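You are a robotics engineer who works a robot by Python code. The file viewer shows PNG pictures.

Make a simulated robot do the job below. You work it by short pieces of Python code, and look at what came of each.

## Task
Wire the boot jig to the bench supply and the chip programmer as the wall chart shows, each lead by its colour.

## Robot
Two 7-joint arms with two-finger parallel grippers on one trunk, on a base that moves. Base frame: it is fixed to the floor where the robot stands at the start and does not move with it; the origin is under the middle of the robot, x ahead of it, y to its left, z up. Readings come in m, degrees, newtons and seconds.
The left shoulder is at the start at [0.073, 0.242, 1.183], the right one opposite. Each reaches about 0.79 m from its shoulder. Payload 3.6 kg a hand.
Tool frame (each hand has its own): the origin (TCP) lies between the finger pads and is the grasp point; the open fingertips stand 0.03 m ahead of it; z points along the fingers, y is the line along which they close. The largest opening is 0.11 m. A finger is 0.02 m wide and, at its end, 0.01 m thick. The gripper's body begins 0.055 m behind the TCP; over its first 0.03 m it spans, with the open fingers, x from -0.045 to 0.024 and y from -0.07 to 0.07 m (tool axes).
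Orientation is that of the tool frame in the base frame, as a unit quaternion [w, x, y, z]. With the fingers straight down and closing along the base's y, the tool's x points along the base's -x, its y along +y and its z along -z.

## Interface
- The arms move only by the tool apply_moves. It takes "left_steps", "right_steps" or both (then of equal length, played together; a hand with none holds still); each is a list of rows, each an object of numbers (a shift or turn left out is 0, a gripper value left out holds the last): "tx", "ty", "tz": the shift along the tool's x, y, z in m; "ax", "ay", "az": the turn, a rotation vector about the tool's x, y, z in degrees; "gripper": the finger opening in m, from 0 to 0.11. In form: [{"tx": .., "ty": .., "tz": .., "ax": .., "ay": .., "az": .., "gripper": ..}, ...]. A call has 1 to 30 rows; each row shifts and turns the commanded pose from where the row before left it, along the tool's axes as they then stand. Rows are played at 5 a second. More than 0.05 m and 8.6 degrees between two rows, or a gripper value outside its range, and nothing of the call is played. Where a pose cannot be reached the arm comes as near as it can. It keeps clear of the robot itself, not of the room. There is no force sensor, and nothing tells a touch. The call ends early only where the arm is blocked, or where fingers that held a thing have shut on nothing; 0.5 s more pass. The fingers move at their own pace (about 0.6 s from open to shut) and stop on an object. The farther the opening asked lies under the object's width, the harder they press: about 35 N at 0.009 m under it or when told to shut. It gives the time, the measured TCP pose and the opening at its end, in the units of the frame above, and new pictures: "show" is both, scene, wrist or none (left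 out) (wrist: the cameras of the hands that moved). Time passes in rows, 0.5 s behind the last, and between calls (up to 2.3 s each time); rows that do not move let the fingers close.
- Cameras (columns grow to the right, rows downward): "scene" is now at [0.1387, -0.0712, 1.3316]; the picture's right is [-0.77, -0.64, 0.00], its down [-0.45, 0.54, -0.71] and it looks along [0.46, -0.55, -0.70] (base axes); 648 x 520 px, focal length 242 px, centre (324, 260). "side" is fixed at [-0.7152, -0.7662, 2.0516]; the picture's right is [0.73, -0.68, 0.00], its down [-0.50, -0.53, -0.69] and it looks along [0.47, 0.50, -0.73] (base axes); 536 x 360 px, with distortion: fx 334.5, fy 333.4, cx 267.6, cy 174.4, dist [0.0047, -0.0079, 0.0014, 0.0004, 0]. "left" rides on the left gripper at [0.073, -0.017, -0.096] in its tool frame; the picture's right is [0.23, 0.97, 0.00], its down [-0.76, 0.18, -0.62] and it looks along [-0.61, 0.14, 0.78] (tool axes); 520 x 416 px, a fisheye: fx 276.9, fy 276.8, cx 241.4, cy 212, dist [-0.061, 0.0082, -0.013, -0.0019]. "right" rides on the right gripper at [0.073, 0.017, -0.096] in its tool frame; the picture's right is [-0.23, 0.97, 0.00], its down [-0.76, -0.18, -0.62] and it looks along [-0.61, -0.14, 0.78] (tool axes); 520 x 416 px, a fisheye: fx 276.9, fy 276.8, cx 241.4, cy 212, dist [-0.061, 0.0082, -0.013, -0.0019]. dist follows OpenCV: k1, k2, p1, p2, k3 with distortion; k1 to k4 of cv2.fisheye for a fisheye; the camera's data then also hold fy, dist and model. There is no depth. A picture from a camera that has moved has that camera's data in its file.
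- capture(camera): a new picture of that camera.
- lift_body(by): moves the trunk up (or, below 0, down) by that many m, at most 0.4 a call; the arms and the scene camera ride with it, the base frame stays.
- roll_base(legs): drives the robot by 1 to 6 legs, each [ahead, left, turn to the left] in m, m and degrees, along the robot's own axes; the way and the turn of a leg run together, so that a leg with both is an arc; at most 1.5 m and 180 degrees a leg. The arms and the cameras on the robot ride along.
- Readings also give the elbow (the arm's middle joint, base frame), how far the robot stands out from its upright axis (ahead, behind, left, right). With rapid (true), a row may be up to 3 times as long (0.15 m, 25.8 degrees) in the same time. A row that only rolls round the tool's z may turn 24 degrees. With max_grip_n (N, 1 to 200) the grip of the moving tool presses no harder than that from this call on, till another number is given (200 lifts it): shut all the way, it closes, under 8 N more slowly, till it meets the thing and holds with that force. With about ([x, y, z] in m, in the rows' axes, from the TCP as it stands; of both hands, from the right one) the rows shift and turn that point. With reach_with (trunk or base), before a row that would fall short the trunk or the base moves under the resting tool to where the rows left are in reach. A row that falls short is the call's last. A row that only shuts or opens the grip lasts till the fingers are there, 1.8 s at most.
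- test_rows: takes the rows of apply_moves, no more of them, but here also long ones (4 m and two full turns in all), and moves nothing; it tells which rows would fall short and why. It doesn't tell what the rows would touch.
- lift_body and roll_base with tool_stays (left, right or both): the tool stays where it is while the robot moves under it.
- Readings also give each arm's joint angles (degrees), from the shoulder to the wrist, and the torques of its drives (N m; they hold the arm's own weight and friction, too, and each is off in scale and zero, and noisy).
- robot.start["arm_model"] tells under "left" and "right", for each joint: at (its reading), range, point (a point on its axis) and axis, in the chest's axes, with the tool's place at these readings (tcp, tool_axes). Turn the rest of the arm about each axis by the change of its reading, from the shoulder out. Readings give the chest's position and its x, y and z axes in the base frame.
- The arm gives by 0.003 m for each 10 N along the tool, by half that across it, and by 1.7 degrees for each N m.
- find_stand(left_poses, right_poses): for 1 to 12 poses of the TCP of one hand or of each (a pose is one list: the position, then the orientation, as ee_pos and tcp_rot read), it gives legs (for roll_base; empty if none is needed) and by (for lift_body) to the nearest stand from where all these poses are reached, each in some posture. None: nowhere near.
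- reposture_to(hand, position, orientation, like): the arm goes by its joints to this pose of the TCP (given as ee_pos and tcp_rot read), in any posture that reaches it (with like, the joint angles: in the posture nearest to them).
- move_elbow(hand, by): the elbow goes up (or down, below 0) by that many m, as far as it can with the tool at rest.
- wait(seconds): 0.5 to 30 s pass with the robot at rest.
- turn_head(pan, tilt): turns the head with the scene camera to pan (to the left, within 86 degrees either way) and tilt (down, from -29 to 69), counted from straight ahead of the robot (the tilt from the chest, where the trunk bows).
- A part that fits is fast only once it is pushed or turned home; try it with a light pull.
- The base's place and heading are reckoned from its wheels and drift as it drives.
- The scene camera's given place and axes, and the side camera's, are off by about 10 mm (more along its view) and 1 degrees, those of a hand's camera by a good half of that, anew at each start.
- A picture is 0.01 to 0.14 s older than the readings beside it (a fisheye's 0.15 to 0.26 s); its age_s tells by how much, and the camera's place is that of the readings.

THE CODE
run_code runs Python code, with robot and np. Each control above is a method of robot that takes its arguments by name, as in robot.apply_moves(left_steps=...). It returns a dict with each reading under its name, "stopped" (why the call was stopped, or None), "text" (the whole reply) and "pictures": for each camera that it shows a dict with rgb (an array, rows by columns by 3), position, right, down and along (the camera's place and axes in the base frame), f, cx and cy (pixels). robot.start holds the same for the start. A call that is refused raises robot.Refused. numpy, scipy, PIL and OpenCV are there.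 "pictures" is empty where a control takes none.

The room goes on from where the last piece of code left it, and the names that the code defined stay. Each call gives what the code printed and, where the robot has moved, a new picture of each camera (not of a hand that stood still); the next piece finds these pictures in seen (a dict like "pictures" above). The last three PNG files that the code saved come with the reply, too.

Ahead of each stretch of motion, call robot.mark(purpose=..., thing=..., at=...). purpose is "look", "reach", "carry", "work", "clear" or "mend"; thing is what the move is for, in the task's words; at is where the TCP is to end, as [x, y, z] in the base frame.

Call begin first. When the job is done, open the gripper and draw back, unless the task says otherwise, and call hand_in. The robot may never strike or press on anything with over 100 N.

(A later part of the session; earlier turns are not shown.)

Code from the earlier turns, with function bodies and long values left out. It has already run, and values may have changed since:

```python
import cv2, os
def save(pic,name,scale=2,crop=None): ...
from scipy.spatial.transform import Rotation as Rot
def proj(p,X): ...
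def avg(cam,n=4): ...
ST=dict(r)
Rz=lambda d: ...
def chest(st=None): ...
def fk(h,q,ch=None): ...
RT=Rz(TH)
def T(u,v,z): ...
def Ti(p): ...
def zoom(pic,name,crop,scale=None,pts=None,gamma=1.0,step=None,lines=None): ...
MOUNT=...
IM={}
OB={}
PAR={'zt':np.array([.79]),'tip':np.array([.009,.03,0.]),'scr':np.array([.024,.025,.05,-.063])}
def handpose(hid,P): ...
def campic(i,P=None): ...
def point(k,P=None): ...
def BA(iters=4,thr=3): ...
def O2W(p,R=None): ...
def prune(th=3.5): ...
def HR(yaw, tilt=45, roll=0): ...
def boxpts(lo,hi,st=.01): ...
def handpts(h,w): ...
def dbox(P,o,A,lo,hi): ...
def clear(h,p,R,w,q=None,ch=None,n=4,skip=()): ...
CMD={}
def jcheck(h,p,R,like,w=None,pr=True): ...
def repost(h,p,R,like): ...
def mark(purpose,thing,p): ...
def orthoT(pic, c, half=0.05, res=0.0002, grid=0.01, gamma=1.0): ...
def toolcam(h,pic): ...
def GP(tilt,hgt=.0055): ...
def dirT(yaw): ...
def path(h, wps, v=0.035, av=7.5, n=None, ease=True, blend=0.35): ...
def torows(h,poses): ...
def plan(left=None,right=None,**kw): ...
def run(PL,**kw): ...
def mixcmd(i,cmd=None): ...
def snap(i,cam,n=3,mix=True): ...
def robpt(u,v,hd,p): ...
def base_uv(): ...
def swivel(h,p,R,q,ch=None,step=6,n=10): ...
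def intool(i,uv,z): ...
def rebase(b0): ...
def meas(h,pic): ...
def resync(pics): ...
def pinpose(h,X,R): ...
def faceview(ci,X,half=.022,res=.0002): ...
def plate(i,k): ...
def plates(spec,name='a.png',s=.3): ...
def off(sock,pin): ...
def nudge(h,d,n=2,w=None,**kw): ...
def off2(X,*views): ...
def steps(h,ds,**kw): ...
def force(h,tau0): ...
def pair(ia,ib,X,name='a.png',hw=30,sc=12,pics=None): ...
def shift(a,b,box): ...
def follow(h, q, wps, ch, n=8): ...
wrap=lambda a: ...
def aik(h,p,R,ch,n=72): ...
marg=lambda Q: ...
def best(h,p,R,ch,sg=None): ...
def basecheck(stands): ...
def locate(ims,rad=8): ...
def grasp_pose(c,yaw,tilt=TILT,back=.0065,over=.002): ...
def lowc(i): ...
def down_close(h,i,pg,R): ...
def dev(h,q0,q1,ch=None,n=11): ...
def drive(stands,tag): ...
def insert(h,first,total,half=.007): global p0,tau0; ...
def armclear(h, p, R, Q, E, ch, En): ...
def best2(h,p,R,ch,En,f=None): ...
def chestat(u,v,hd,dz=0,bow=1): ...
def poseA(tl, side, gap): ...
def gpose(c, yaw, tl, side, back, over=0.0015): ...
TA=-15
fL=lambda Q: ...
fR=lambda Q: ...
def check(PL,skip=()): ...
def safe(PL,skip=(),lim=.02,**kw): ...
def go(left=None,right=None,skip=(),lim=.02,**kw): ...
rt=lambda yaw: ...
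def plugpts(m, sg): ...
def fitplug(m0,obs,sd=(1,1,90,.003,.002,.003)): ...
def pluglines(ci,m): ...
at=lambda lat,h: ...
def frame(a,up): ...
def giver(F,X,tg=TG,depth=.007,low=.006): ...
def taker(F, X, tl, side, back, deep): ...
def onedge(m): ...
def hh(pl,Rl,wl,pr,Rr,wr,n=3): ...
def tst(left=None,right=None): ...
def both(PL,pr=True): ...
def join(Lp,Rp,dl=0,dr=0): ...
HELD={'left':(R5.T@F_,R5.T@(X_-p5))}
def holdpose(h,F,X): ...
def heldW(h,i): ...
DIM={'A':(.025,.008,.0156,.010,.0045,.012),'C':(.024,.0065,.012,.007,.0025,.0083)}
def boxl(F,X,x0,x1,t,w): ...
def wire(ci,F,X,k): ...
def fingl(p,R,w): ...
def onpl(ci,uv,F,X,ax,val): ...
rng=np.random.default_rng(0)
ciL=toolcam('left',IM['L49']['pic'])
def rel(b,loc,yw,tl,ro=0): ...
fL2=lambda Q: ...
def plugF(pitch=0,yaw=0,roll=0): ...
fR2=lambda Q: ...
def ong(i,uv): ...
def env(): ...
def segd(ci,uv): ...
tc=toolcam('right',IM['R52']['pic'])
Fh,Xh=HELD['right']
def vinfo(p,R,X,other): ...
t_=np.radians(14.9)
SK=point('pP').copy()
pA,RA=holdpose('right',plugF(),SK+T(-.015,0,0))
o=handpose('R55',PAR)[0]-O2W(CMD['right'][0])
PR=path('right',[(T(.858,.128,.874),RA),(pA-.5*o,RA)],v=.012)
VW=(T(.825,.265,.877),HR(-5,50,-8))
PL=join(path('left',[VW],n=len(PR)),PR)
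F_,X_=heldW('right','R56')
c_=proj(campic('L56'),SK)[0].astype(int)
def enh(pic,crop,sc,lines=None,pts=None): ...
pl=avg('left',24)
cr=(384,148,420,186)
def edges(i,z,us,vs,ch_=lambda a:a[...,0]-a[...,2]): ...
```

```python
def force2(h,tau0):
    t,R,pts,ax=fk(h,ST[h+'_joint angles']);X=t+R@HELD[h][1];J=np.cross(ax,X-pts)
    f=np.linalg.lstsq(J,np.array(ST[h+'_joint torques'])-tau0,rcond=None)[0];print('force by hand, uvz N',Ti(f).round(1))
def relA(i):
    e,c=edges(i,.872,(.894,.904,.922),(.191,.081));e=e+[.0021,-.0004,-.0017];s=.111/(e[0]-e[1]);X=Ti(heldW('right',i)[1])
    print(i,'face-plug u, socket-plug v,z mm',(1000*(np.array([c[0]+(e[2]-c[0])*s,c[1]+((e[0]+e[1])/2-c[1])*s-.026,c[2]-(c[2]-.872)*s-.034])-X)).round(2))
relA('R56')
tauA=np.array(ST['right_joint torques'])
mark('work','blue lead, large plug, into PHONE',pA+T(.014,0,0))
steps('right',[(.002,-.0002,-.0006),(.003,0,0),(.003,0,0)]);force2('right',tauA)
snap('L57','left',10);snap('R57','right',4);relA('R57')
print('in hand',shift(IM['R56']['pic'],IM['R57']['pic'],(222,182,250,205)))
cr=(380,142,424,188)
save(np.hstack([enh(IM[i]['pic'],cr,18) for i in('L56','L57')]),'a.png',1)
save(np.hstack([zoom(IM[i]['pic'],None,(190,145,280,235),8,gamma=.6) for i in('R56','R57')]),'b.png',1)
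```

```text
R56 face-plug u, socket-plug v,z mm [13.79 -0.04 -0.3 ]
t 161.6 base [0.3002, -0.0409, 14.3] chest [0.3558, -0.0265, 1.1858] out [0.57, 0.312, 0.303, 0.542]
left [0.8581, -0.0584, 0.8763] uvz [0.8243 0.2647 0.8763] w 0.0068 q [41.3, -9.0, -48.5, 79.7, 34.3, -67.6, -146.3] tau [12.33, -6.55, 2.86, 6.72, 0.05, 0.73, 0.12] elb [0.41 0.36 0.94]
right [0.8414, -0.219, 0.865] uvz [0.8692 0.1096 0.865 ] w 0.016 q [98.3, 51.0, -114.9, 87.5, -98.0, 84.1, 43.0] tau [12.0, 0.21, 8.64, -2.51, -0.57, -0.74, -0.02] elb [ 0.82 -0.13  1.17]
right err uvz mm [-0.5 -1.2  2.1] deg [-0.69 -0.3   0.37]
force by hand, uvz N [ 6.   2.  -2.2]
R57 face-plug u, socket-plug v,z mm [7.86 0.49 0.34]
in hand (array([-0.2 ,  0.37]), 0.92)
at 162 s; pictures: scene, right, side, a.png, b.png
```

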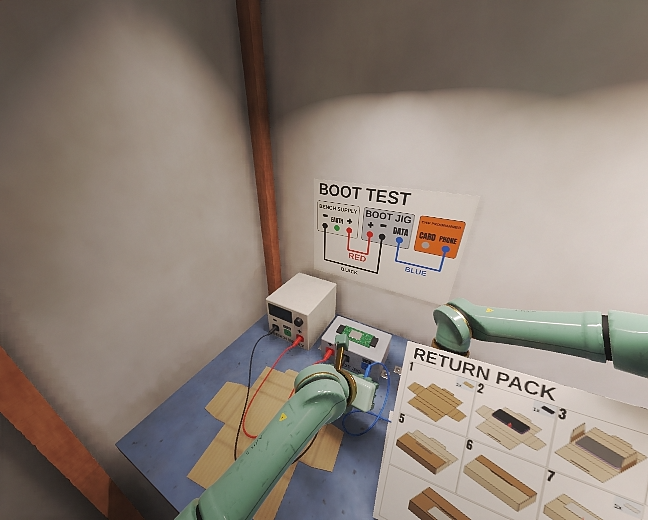

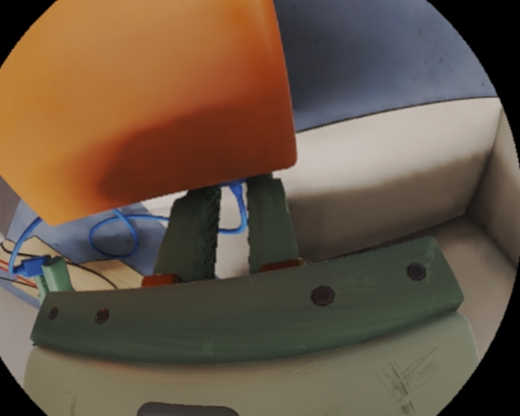

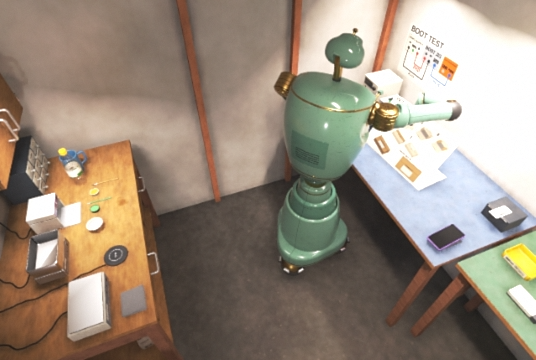

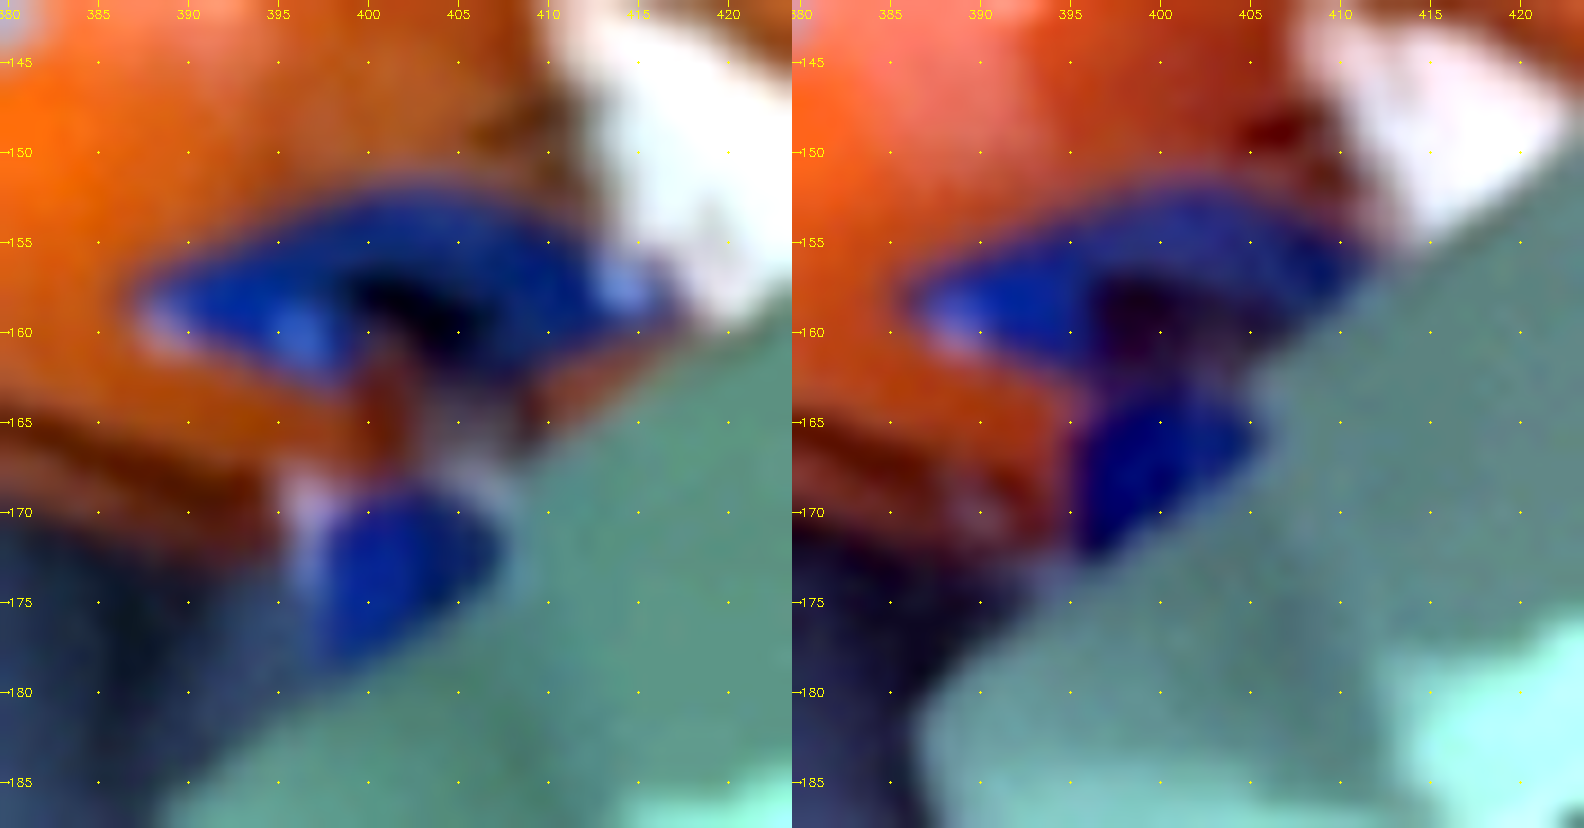

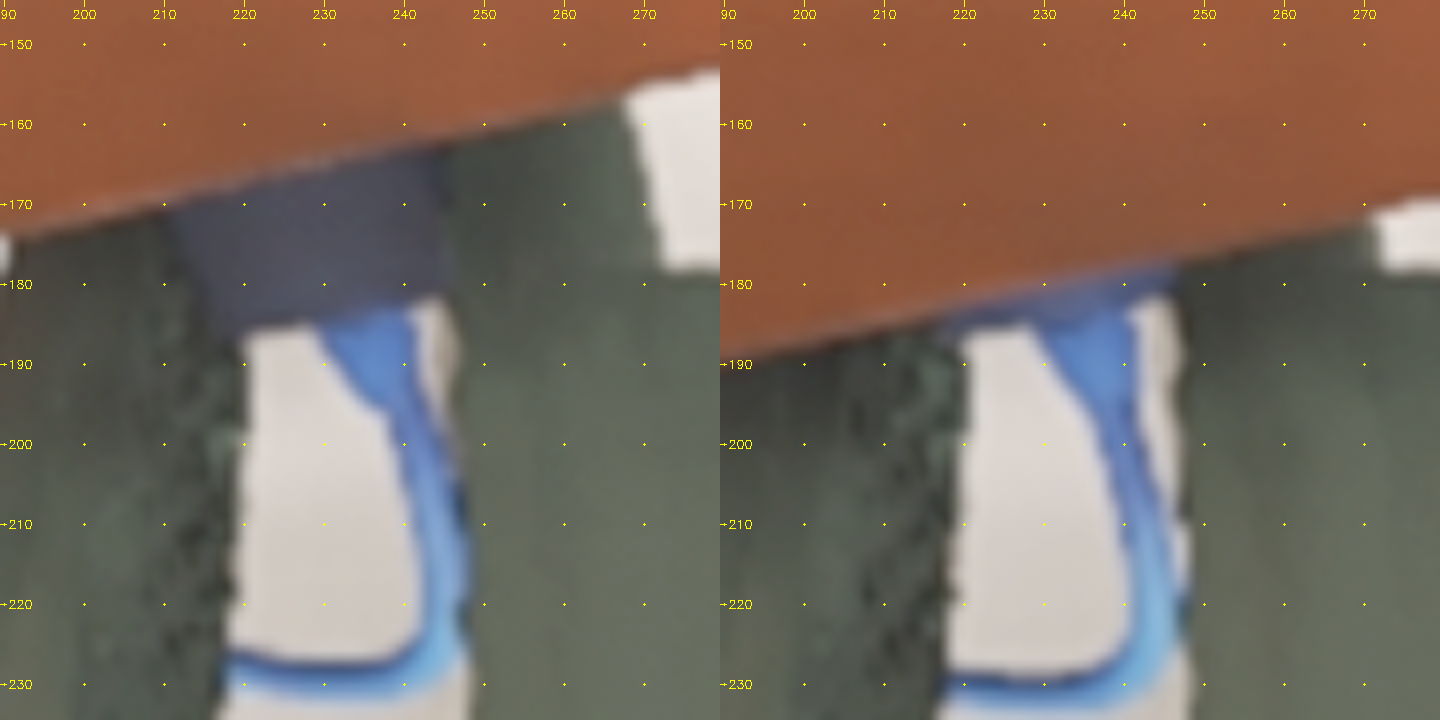

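```python
steps('right',[(.0025,.0002,0),(.0025,0,0)]);force2('right',tauA)
snap('L58','left',10);snap('R58','right',4);relA('R58')
print('in hand',shift(IM['R56']['pic'],IM['R58']['pic'],(225,196,250,215)))
save(np.hstack([enh(IM[i]['pic'],cr,18) for i in('L57','L58')]),'a.png',1)
save(np.hstack([zoom(IM[i]['pic'],None,(190,145,280,235),8,gamma=.6) for i in('R57','R58')]),'b.png',1)
```

```text
t 162.4 base [0.3002, -0.0409, 14.3] chest [0.3556, -0.0264, 1.1858] out [0.574, 0.312, 0.303, 0.541]
left [0.858, -0.0582, 0.8763] uvz [0.8242 0.2648 0.8763] w 0.0068 q [41.3, -9.0, -48.5, 79.7, 34.3, -67.6, -146.3] tau [12.8, -7.19, 2.78, 6.54, -0.02, 0.68, 0.12] elb [0.41 0.36 0.94]
right [0.8456, -0.2213, 0.863] uvz [0.8739 0.109  0.863 ] w 0.016 q [98.1, 50.8, -114.8, 86.2, -97.6, 84.2, 41.7] tau [13.28, 0.94, 8.17, -4.09, -1.13, -1.08, 0.02] elb [ 0.81 -0.13  1.17]
right err uvz mm [-0.7 -2.   0.1] deg [-0.53 -0.57  0.23]
force by hand, uvz N [ 9.9  1.1 -2.1]
R58 face-plug u, socket-plug v,z mm [3.66 0.37 0.07]
in hand ((np.int64(0), np.int64(8)), 0.93)
at 162 s; pictures: scene, right, side, a.png, b.png
```

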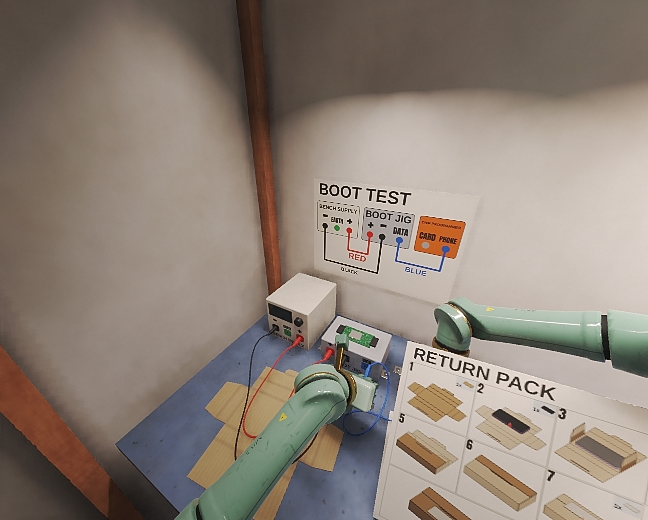

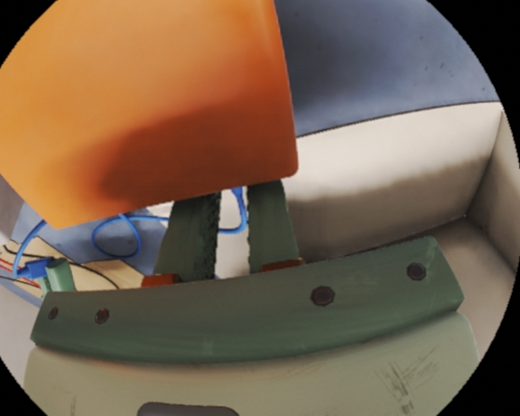

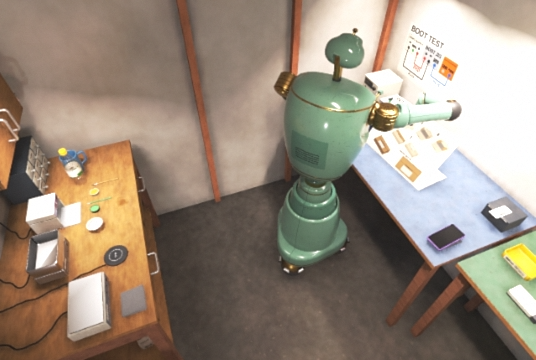

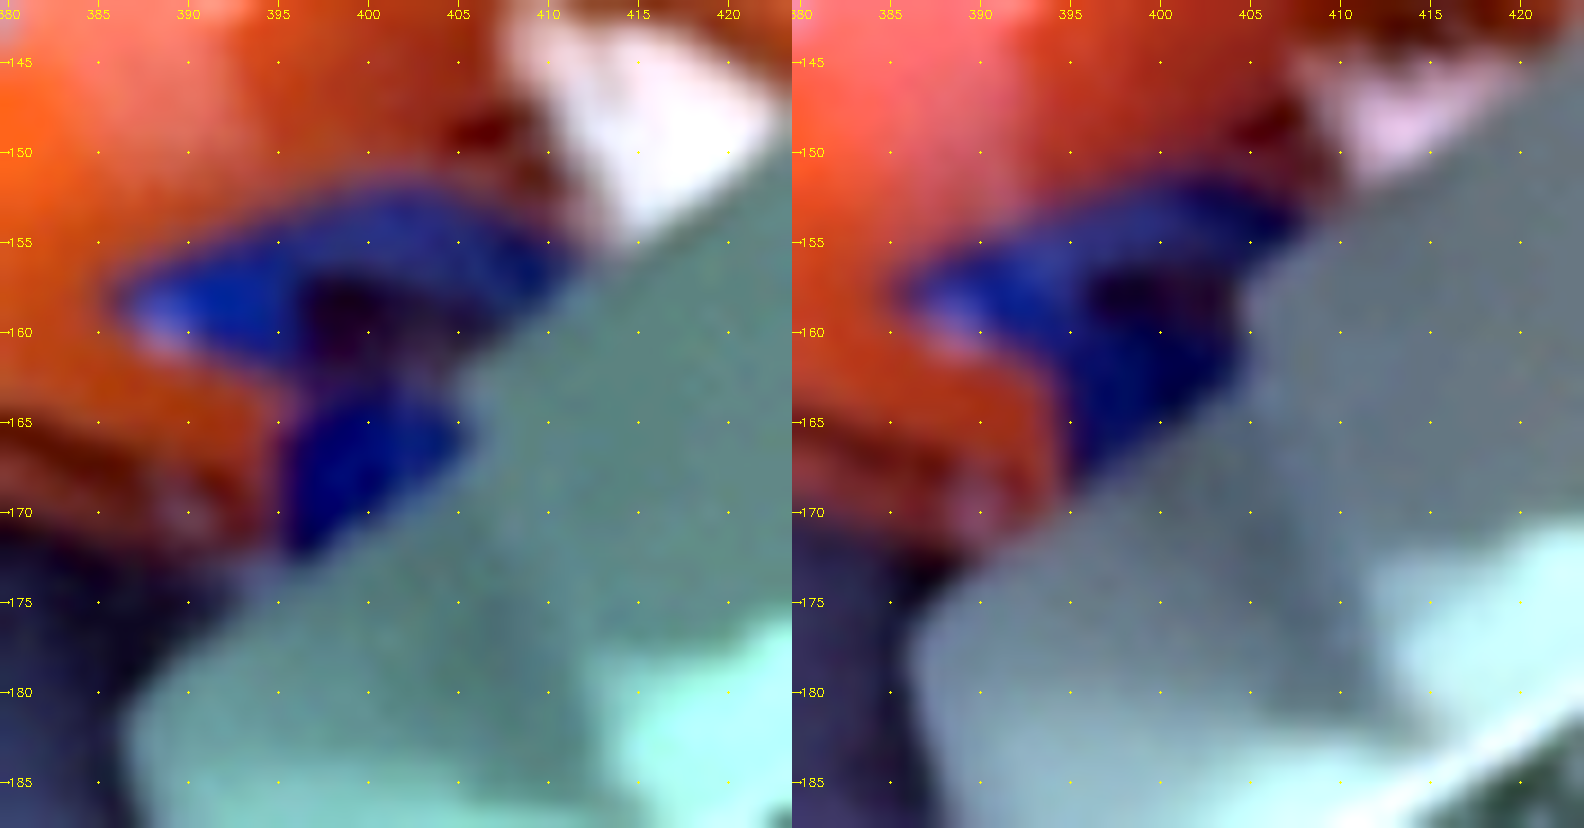

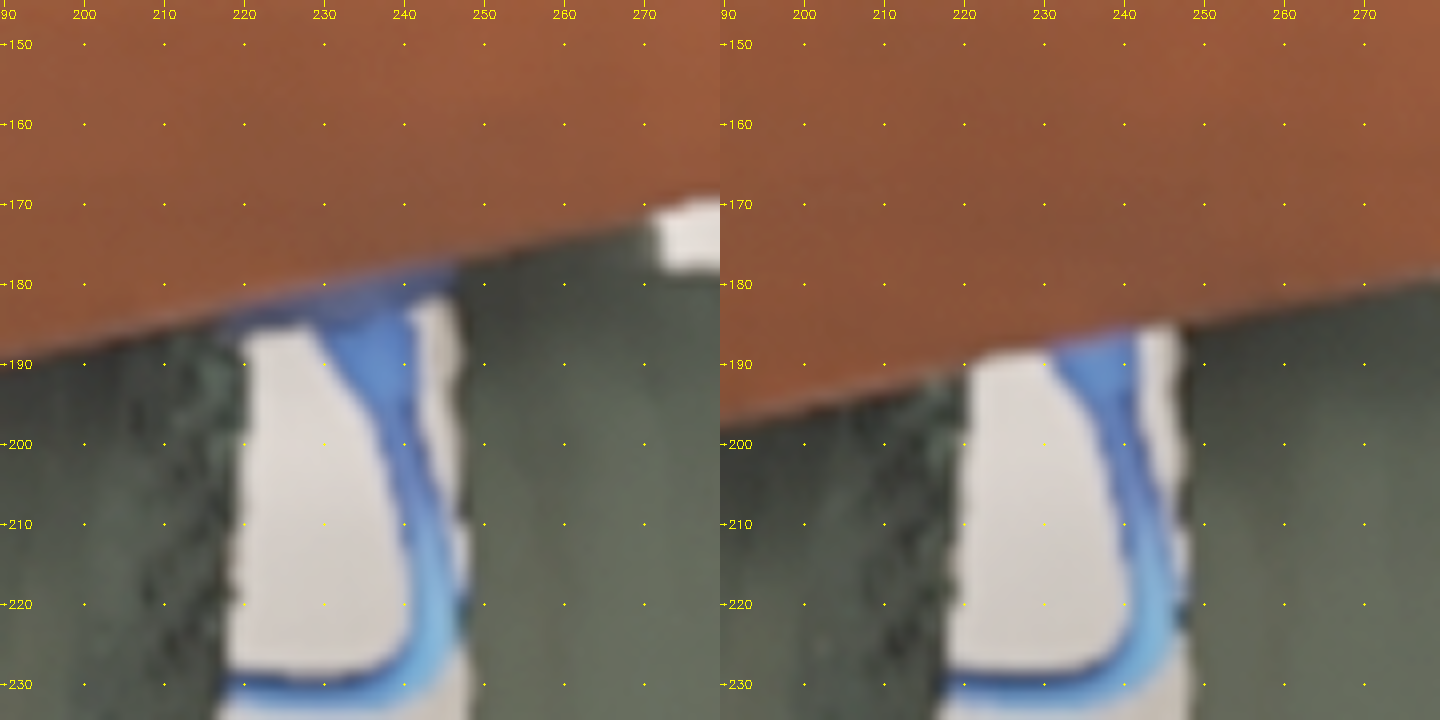

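```python
steps('right',[(.0025,0,0),(.0025,0,0),(.002,0,0)]);force2('right',tauA)
snap('L59','left',10);snap('R59','right',4);relA('R59')
save(np.hstack([enh(IM[i]['pic'],cr,18) for i in('L58','L59')]),'a.png',1)
save(np.hstack([zoom(IM[i]['pic'],None,(190,145,280,235),8,gamma=.6) for i in('R58','R59')]),'b.png',1)
zoom(IM['L59']['pic'],'c.png',(350,110,460,220),8,gamma=.55)
```

```text
t 163.3 base [0.3001, -0.0409, 14.3] chest [0.3541, -0.0255, 1.1856] out [0.577, 0.312, 0.304, 0.538]
left [0.8568, -0.0582, 0.8754] uvz [0.823  0.2644 0.8754] w 0.0068 q [41.3, -9.0, -48.5, 79.7, 34.3, -67.6, -146.3] tau [12.79, -7.49, 2.82, 7.32, -0.04, 0.64, 0.21] elb [0.41 0.36 0.94]
right [0.8491, -0.2225, 0.8644] uvz [0.8776 0.1092 0.8644] w 0.016 q [97.8, 50.3, -114.7, 84.6, -96.8, 85.0, 40.2] tau [15.82, 1.63, 10.29, -9.4, -2.56, -3.07, -0.09] elb [ 0.82 -0.13  1.17]
right err uvz mm [-4.  -1.8  1.5] deg [-0.53 -1.27  0.37]
force by hand, uvz N [23.9  5.9 -6.4]
R59 face-plug u, socket-plug v,z mm [0.75 0.41 0.15]
at 163 s; pictures: scene, side, a.png, b.png, c.png
```

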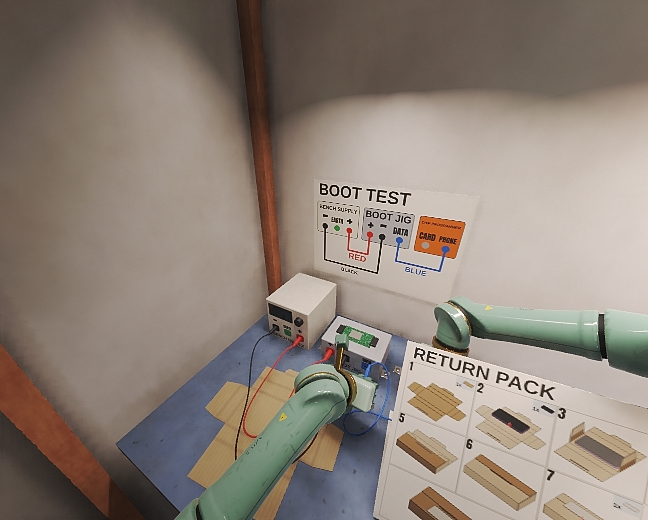

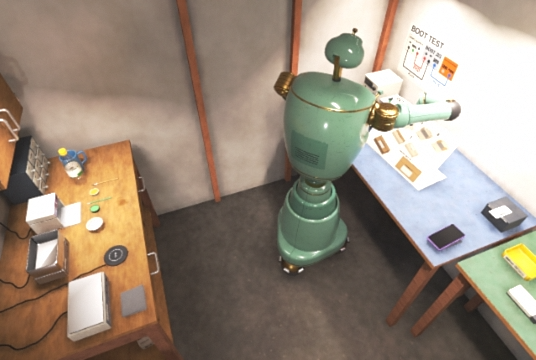

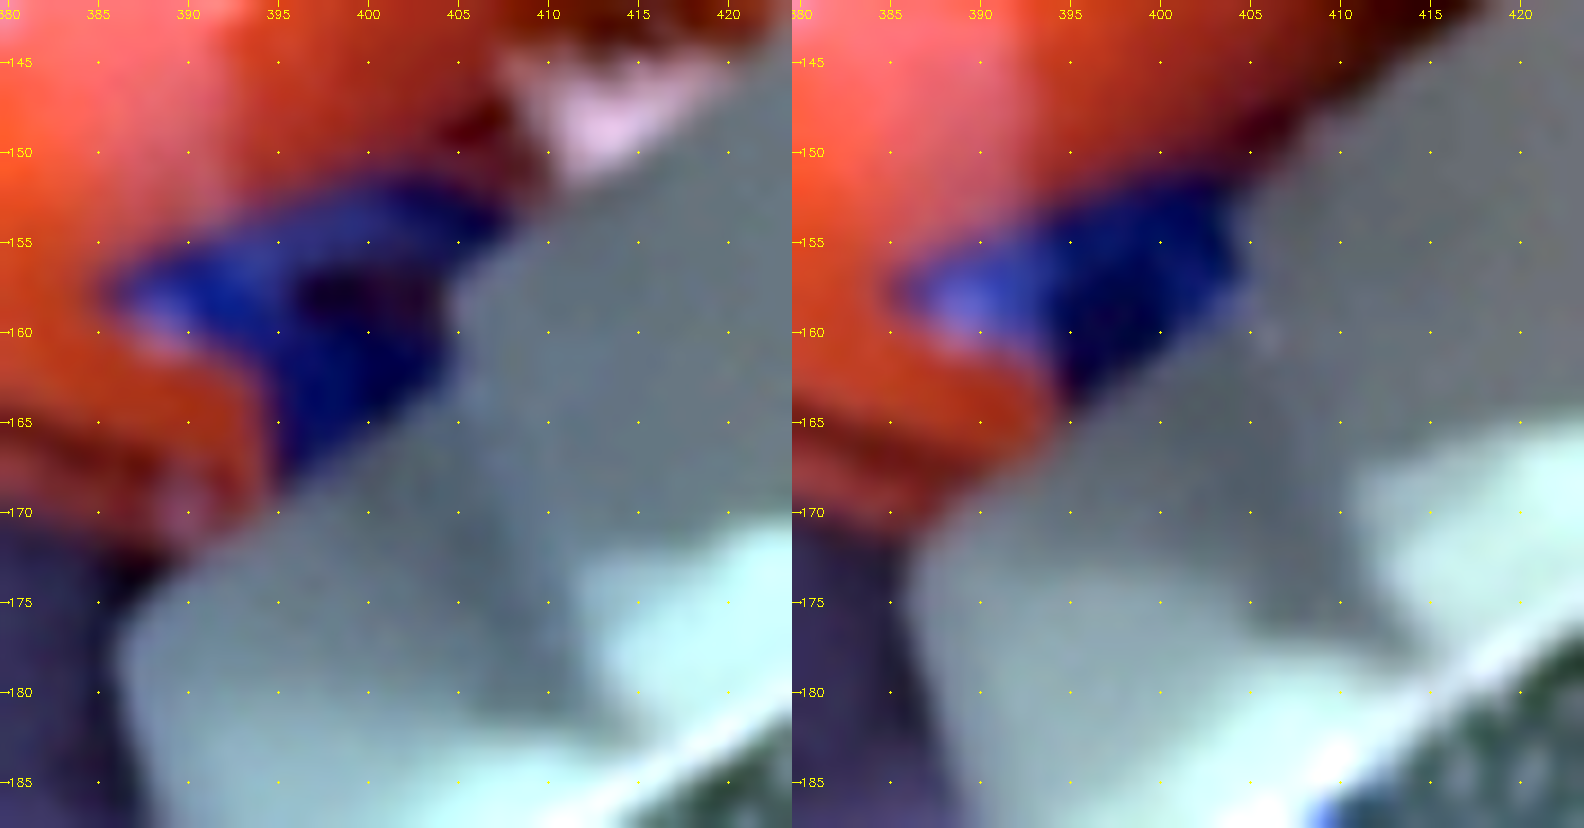

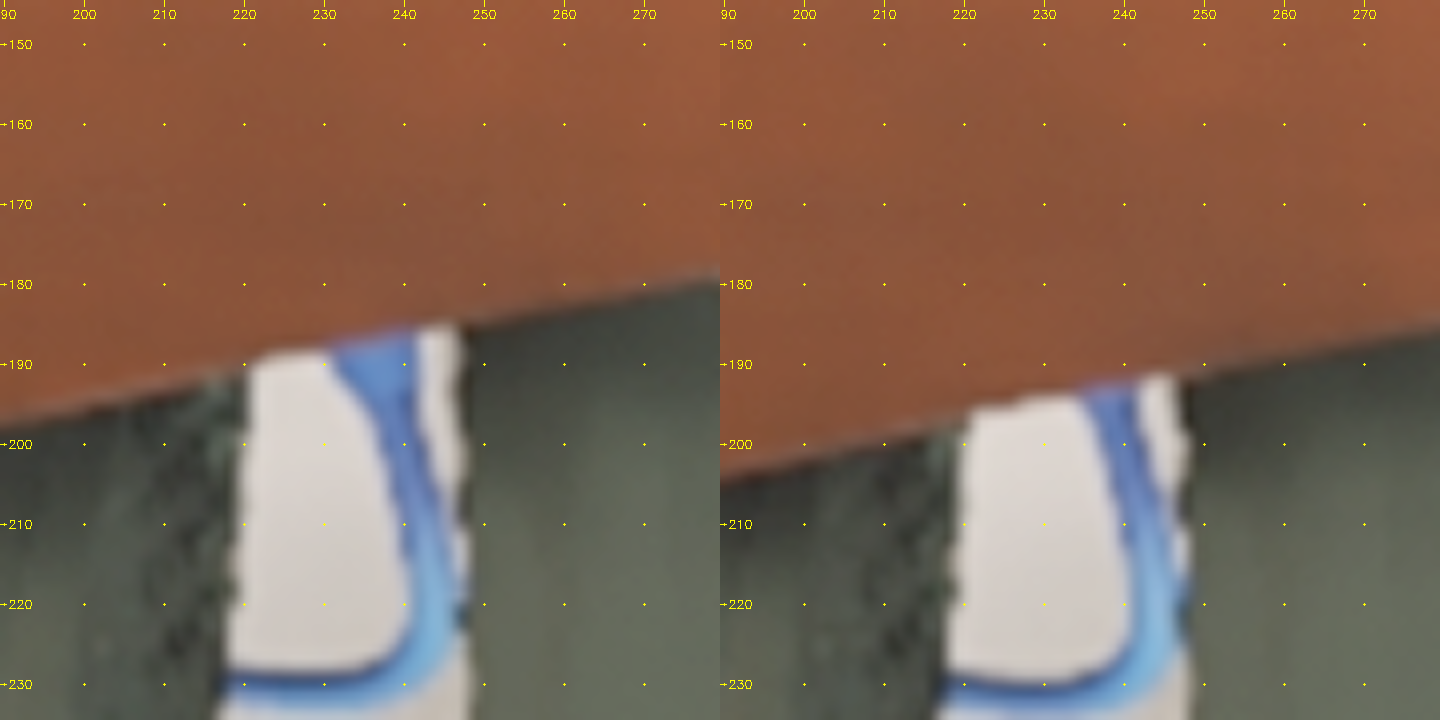

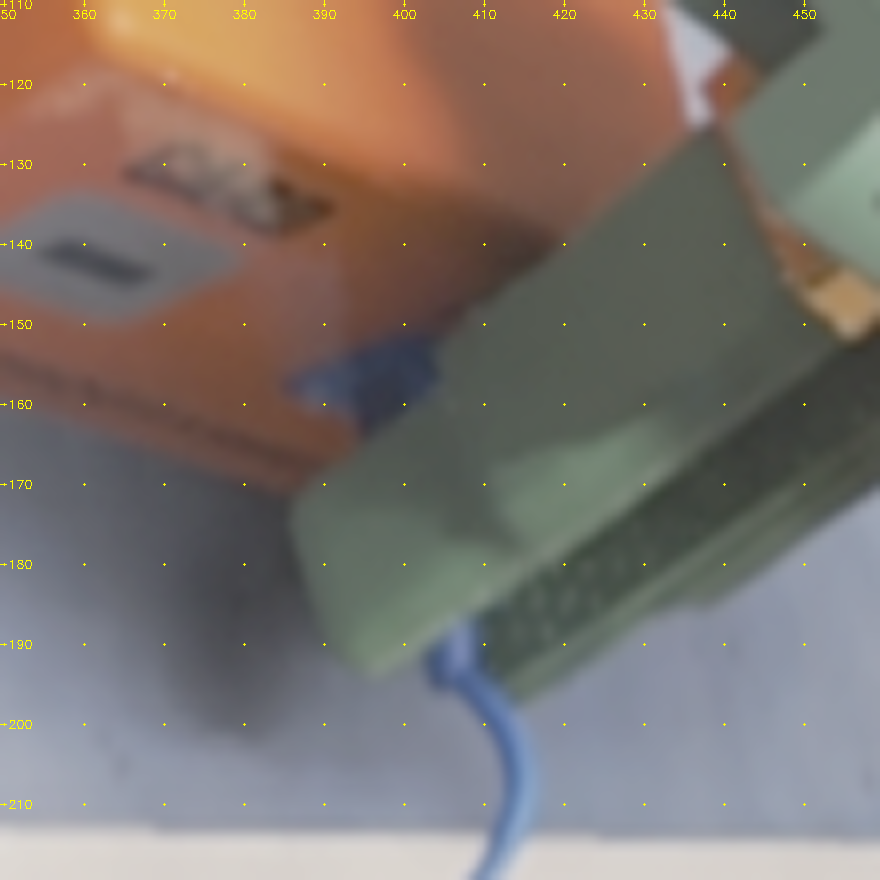

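```python
mark('work','blue lead, large plug: light pull',O2W(CMD['right'][0])+T(-.0082,0,0))
steps('right',[(-.004,0,0),(-.003,0,0),(-.0012,0,0)]);force2('right',tauA)
snap('L60','left',10);snap('R60','right',4);relA('R60')
save(np.hstack([enh(IM[i]['pic'],cr,18) for i in('L59','L60')]),'a.png',1)
zoom(IM['L60']['pic'],'b.png',(190,70,280,135),11,gamma=.7,pts=proj(campic('L60'),[point('jD')]))
save(np.hstack([faceview(campic('L60'),point(n),half=.02,res=.00008)[0] for n in('jD','pC')])**.7*5.2,'c.png',1)
```

```text
t 164.1 base [0.3005, -0.041, 14.3] chest [0.3558, -0.0271, 1.1864] out [0.574, 0.312, 0.303, 0.542]
left [0.8586, -0.0568, 0.874] uvz [0.8242 0.2664 0.874 ] w 0.0068 q [41.3, -9.0, -48.5, 79.7, 34.3, -67.6, -146.3] tau [12.6, -7.2, 2.7, 7.36, 0.07, 0.66, 0.13] elb [0.41 0.36 0.94]
right [0.8486, -0.2225, 0.864] uvz [0.8772 0.109  0.864 ] w 0.016 q [98.1, 51.1, -114.6, 86.6, -98.0, 84.0, 42.0] tau [12.01, -0.42, 8.07, -0.42, 0.15, 0.65, 0.02] elb [ 0.82 -0.13  1.17]
right err uvz mm [ 3.7 -1.9  1.1] deg [-0.46 -0.11  0.09]
force by hand, uvz N [-0.3 -0.4  2.3]
R60 face-plug u, socket-plug v,z mm [0.63 0.39 0.14]
at 164 s; pictures: scene, side, a.png, b.png, c.png
```

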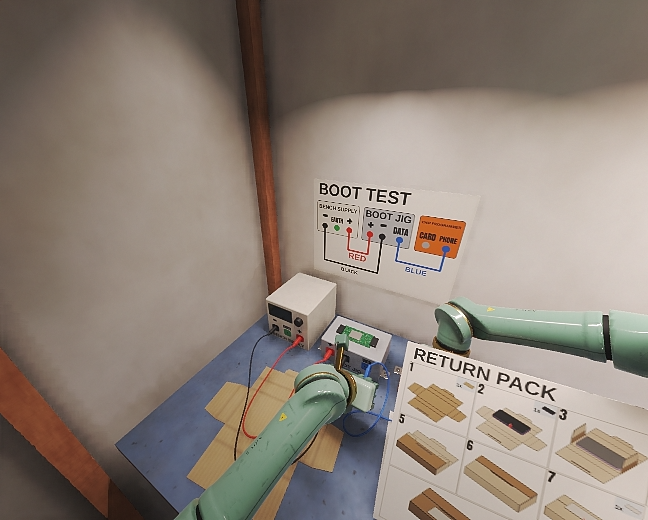

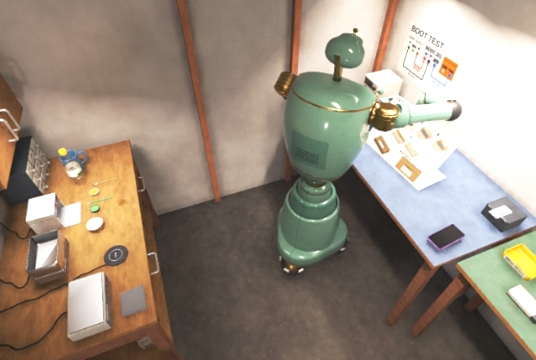

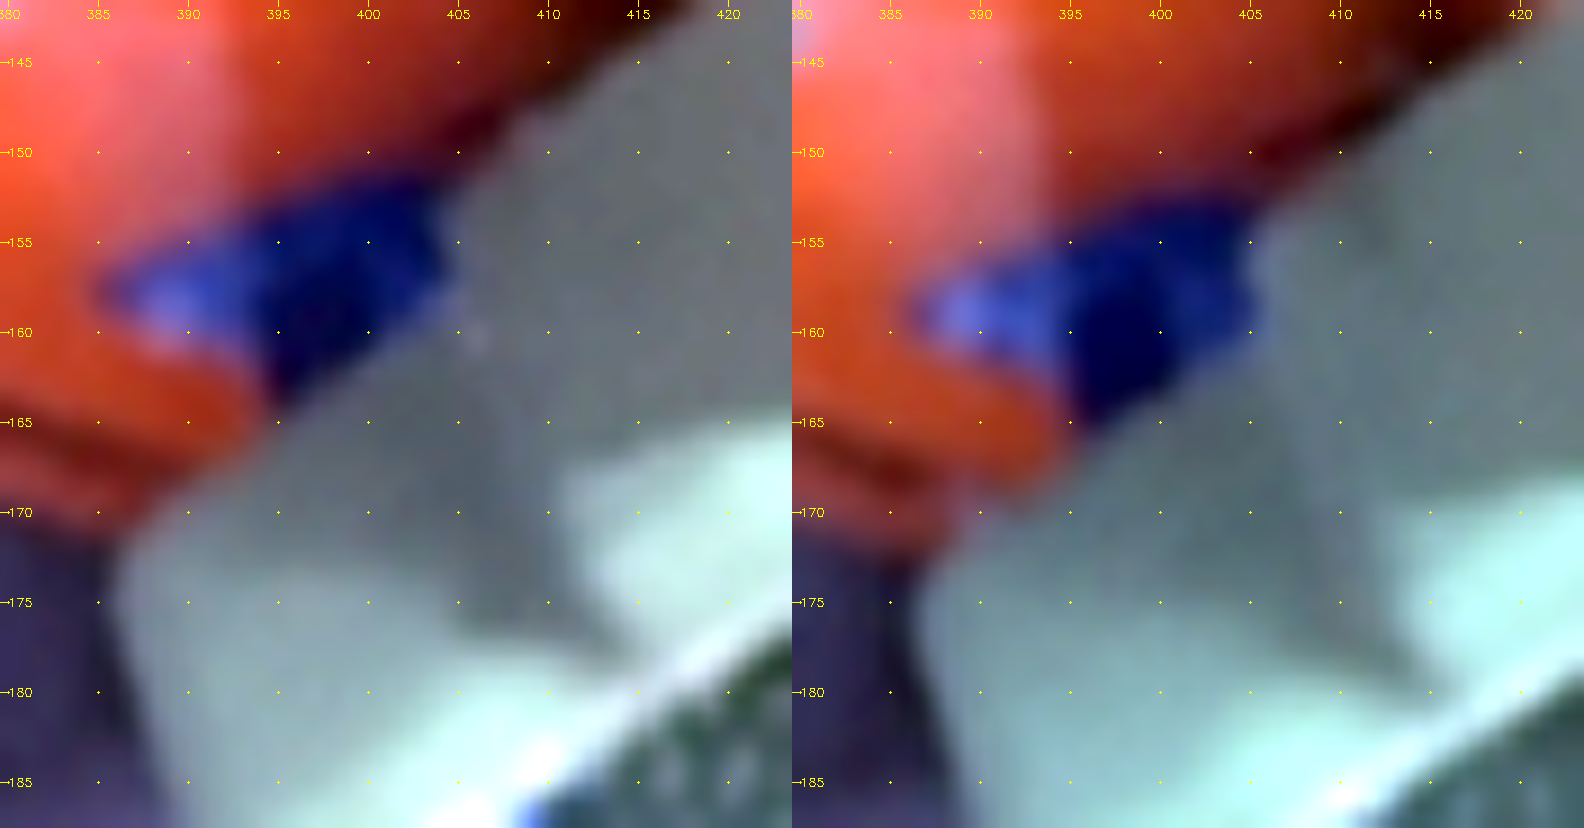

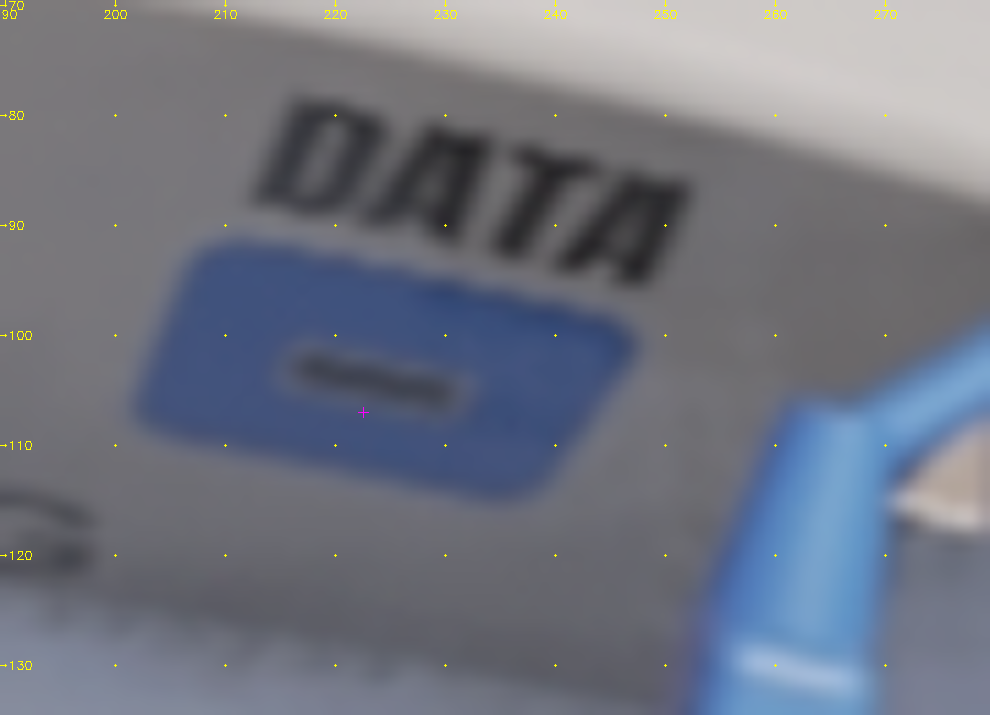

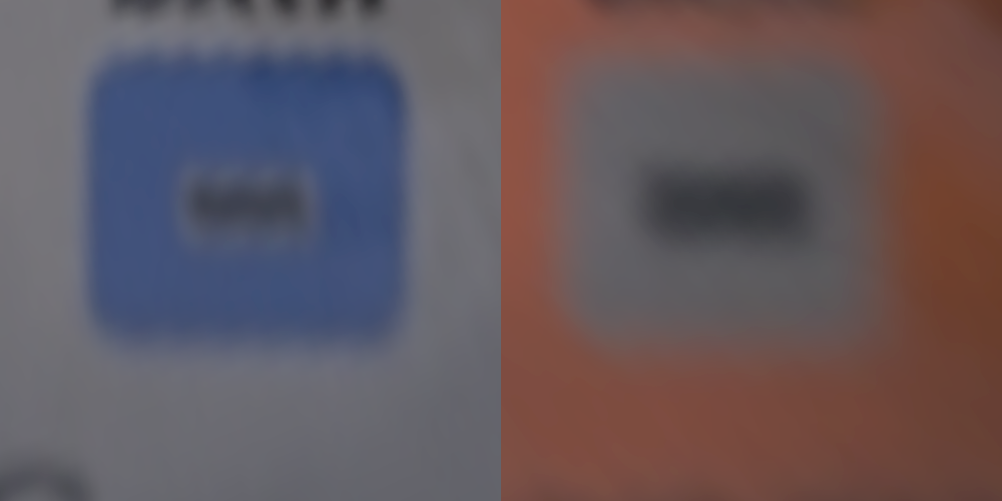

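```python
steps('right',[(-.0012,0,0)]);force2('right',tauA)
snap('L61','left',6);snap('R61','right',4);relA('R61')
```

```text
t 164.6 base [0.3004, -0.041, 14.3] chest [0.3567, -0.0265, 1.1859] out [0.574, 0.312, 0.302, 0.543]
left [0.859, -0.0569, 0.8736] uvz [0.8246 0.2664 0.8736] w 0.0068 q [41.3, -9.0, -48.5, 79.7, 34.3, -67.6, -146.3] tau [12.45, -6.99, 2.18, 6.56, -0.04, 0.68, 0.24] elb [0.41 0.36 0.94]
right [0.8464, -0.2227, 0.8642] uvz [0.8752 0.108  0.8642] w 0.016 q [98.2, 51.4, -114.6, 87.2, -98.4, 83.6, 42.4] tau [10.74, 0.12, 6.65, 1.97, 1.07, 2.31, 0.11] elb [ 0.82 -0.14  1.17]
right err uvz mm [ 2.9 -3.   1.3] deg [-0.31  0.21 -0.18]
force by hand, uvz N [-8.1 -5.6  6.5]
R61 face-plug u, socket-plug v,z mm [0.73 0.41 0.21]
at 165 s; pictures: scene, side
```

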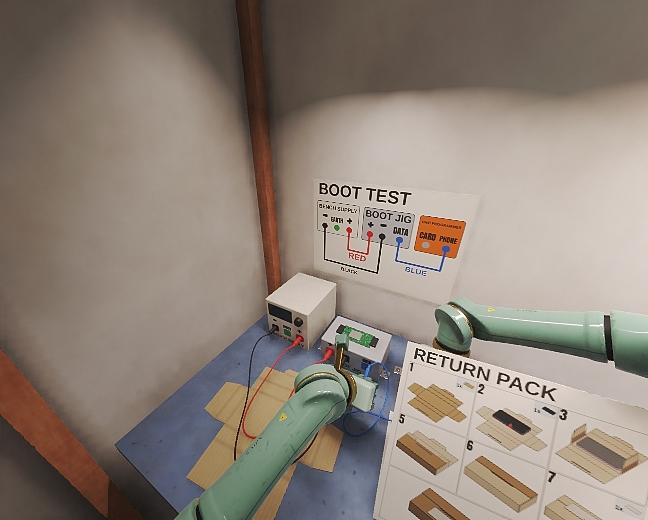

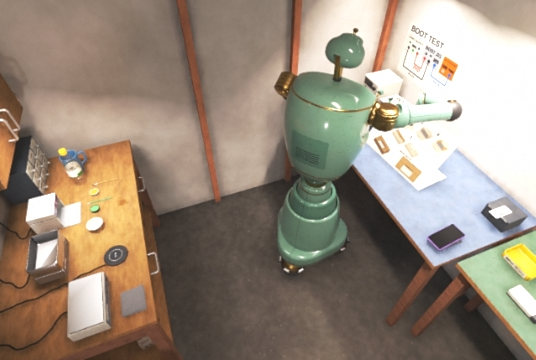

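```python
ch=chest();En=env();pl0,Rl0=O2W(*CMD['left']);pr0,Rr0=O2W(*CMD['right'])
ang=lambda A,B:np.degrees(Rot.from_matrix(A.T@B).magnitude())
def taker2(F,X,side,flip,back=.0155,deep=.0078,tl=TA):
    p,R=taker(F,X,tl,side,back,deep);return p,R@Rz(180*flip)
fR3=lambda Q:fR2(Q)&(Q[:,0]>60)
RV=HR(-30,55,0);res=[];Fs=Rot.random(30000,random_state=1).as_matrix()
for F in Fs:
    Rl=F@HELD['left'][0].T
    if Rl[2,2]>.15:continue
    for side in(1,-1):
      for flip in(0,1):
        Rr=taker2(F,np.zeros(3),side,flip)[1]
        if Rr[2,2]>.1:continue
        cost=max(ang(Rl0,Rl),ang(Rr0,Rr))+max(ang(Rl,RV),ang(Rr,Rr0@Rz(180*flip)))
        if cost>(230 if flip==0 else 225):continue
        X=T(rng.uniform(.62,.82),rng.uniform(.25,.42),rng.uniform(.95,1.1))
        gl=holdpose('left',F,X);a=best2('left',*gl,ch,En,fL)
        if a[0]<12:continue
        tk=taker2(F,X,side,flip);b=best2('right',*tk,ch,En,fR3)
        if b[0]<12:continue
        cl=min(clear('left',*gl,.01,n=1)[0],clear('right',*tk,.03,n=1)[0])
        if cl[0]<.03:continue
        res.append((round(cost),side,flip,Ti(X).round(2).tolist(),'pin',Ti(F[:,0]).round(2).tolist(),a[1],a[3].tolist(),b[1],float(b[2]),b[3].tolist(),F,X))
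res.sort(key=lambda r:r[0]);print(len(res))
for fl in(0,1):
  for sd in(1,-1):
    for r in[r for r in res if r[2]==fl and r[1]==sd][:7]:print(r[:-2])
    print()
```

```text
1200
(171, 1, 0, [0.8, 0.38, 0.99], 'pin', [0.27, -0.54, -0.8], 26, [59.0, 3.0, -89.0, 89.0, -14.0, -104.0, -17.0], 27, 0.039, [106.0, 34.0, -120.0, 81.0, -5.0, 43.0, 69.0])
(175, 1, 0, [0.65, 0.33, 1.0], 'pin', [0.13, -0.67, -0.73], 16, [0.0, 4.0, -51.0, 128.0, -52.0, -51.0, -75.0], 13, 0.036, [95.0, 46.0, -100.0, 126.0, -125.0, 23.0, -158.0])
(176, 1, 0, [0.78, 0.35, 1.08], 'pin', [0.3, -0.68, -0.68], 26, [74.0, 3.0, -89.0, 104.0, 13.0, -123.0, -6.0], 42, 0.083, [106.0, 41.0, -95.0, 91.0, -57.0, 52.0, 119.0])
(177, 1, 0, [0.81, 0.35, 1.05], 'pin', [0.05, -0.65, -0.76], 21, [80.0, -2.0, -90.0, 98.0, 38.0, -126.0, -13.0], 42, 0.062, [102.0, 37.0, -105.0, 74.0, -27.0, 65.0, 94.0])
(179, 1, 0, [0.68, 0.4, 1.05], 'pin', [0.11, -0.84, -0.53], 12, [1.0, -4.0, -28.0, 132.0, -5.0, -34.0, -109.0], 24, 0.131, [123.0, 24.0, -113.0, 111.0, -113.0, 34.0, -148.0])
(179, 1, 0, [0.78, 0.42, 0.98], 'pin', [0.23, -0.75, -0.62], 33, [67.0, 10.0, -88.0, 99.0, 11.0, -110.0, -7.0], 35, 0.053, [103.0, 22.0, -112.0, 65.0, -33.0, 58.0, 99.0])
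(180, 1, 0, [0.7, 0.37, 1.09], 'pin', [0.27, -0.77, -0.58], 16, [20.0, -5.0, -50.0, 128.0, -31.0, -77.0, -69.0], 25, 0.126, [122.0, 33.0, -110.0, 104.0, -58.0, 36.0, 147.0])

(153, -1, 0, [0.62, 0.26, 1.05], 'pin', [0.42, 0.59, -0.69], 17, [15.0, -3.0, -12.0, 127.0, 109.0, -98.0, 118.0], 29, 0.115, [116.0, 9.0, -118.0, 78.0, -68.0, 135.0, -6.0])
(153, -1, 0, [0.64, 0.26, 1.03], 'pin', [0.36, 0.56, -0.75], 26, [22.0, 4.0, -17.0, 118.0, 112.0, -95.0, 121.0], 25, 0.075, [111.0, 9.0, -122.0, 70.0, -68.0, 139.0, -16.0])
(154, -1, 0, [0.67, 0.26, 0.99], 'pin', [0.31, 0.64, -0.7], 27, [15.0, 6.0, -23.0, 117.0, 97.0, -72.0, 103.0], 16, 0.074, [110.0, 1.0, -129.0, 62.0, -83.0, 148.0, -35.0])
(155, -1, 0, [0.67, 0.28, 1.05], 'pin', [0.43, 0.64, -0.64], 28, [27.0, 7.0, -20.0, 116.0, 108.0, -84.0, 111.0], 21, 0.115, [116.0, 6.0, -124.0, 66.0, -74.0, 143.0, -23.0])
(156, -1, 0, [0.64, 0.3, 1.08], 'pin', [0.44, 0.6, -0.67], 27, [32.0, 7.0, -13.0, 117.0, 122.0, -102.0, 126.0], 25, 0.131, [118.0, 4.0, -122.0, 65.0, -62.0, 139.0, -14.0])
(157, -1, 0, [0.68, 0.29, 1.06], 'pin', [0.37, 0.55, -0.75], 37, [47.0, 14.0, -30.0, 101.0, 127.0, -91.0, 123.0], 12, 0.092, [113.0, 7.0, -129.0, 57.0, -64.0, 152.0, -31.0])
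(158, -1, 0, [0.67, 0.29, 1.05], 'pin', [0.34, 0.75, -0.56], 25, [31.0, 3.0, -17.0, 119.0, 103.0, -101.0, 126.0], 26, 0.111, [115.0, 8.0, -121.0, 65.0, -72.0, 138.0, -28.0])

(185, 1, 1, [0.79, 0.27, 1.07], 'pin', [-0.21, -0.98, -0.03], 30, [77.0, 7.0, -74.0, 114.0, 48.0, -96.0, -8.0], 52, 0.1, [110.0, 40.0, -95.0, 87.0, -80.0, 87.0, -20.0])
(185, 1, 1, [0.77, 0.37, 0.98], 'pin', [-0.21, -0.98, -0.04], 29, [34.0, 9.0, -42.0, 115.0, 26.0, -69.0, -60.0], 44, 0.08, [105.0, 21.0, -102.0, 75.0, -82.0, 73.0, -13.0])
(187, 1, 1, [0.7, 0.26, 1.04], 'pin', [-0.19, -0.97, -0.16], 12, [3.0, -9.0, -43.0, 132.0, 2.0, -52.0, -88.0], 22, 0.042, [94.0, 38.0, -74.0, 122.0, -129.0, 99.0, 11.0])
(187, 1, 1, [0.69, 0.39, 0.96], 'pin', [-0.14, -0.97, -0.19], 15, [3.0, -8.0, -22.0, 129.0, 23.0, -63.0, -102.0], 37, 0.066, [108.0, 21.0, -110.0, 93.0, -84.0, 49.0, 7.0])
(187, 1, 1, [0.72, 0.4, 0.98], 'pin', [-0.24, -0.96, -0.13], 20, [20.0, -1.0, -23.0, 124.0, 37.0, -82.0, -86.0], 42, 0.07, [106.0, 19.0, -105.0, 80.0, -76.0, 58.0, -3.0])
(187, 1, 1, [0.67, 0.33, 0.96], 'pin', [-0.16, -0.97, -0.18], 13, [1.0, 7.0, -37.0, 131.0, 3.0, -47.0, -82.0], 32, 0.054, [99.0, 30.0, -97.0, 112.0, -118.0, 67.0, 23.0])
(188, 1, 1, [0.74, 0.39, 1.07], 'pin', [-0.18, -0.97, -0.14], 21, [21.0, 1.0, -27.0, 123.0, 26.0, -49.0, -87.0], 41, 0.111, [109.0, 18.0, -89.0, 88.0, -117.0, 89.0, 2.0])

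(184, -1, 1, [0.76, 0.31, 1.07], 'pin', [0.25, 0.96, -0.12], 32, [51.0, 10.0, -37.0, 112.0, 77.0, -82.0, 119.0], 32, 0.143, [117.0, 13.0, -115.0, 60.0, -84.0, 130.0, 135.0])
(184, -1, 1, [0.79, 0.29, 1.04], 'pin', [0.2, 0.98, -0.04], 38, [65.0, 15.0, -58.0, 106.0, 67.0, -68.0, 130.0], 35, 0.116, [112.0, 20.0, -111.0, 61.0, -89.0, 129.0, 127.0])
(185, -1, 1, [0.7, 0.26, 0.96], 'pin', [0.04, 0.98, -0.17], 18, [7.0, -4.0, -31.0, 126.0, 44.0, -68.0, 98.0], 26, 0.046, [97.0, 20.0, -95.0, 85.0, -114.0, 132.0, 146.0])
(185, -1, 1, [0.78, 0.31, 1.09], 'pin', [-0.02, 0.99, -0.17], 27, [46.0, 6.0, -40.0, 117.0, 45.0, -71.0, 134.0], 19, 0.18, [124.0, 1.0, -127.0, 49.0, -98.0, 145.0, 104.0])
(185, -1, 1, [0.7, 0.37, 0.96], 'pin', [0.21, 0.95, -0.22], 30, [17.0, 7.0, -14.0, 114.0, 84.0, -70.0, 79.0], 19, 0.066, [97.0, -4.0, -95.0, 48.0, -124.0, 142.0, 137.0])
(186, -1, 1, [0.69, 0.34, 0.97], 'pin', [-0.04, 0.99, -0.12], 16, [16.0, -4.0, -20.0, 128.0, 55.0, -93.0, 110.0], 28, 0.063, [100.0, 5.0, -99.0, 59.0, -106.0, 134.0, 128.0])
(186, -1, 1, [0.69, 0.26, 1.03], 'pin', [0.25, 0.96, -0.12], 13, [19.0, -7.0, -24.0, 131.0, 67.0, -96.0, 105.0], 15, 0.027, [92.0, 24.0, -74.0, 92.0, -125.0, 146.0, 157.0])
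at 165 s; pictures: none, as the robot has not moved
```

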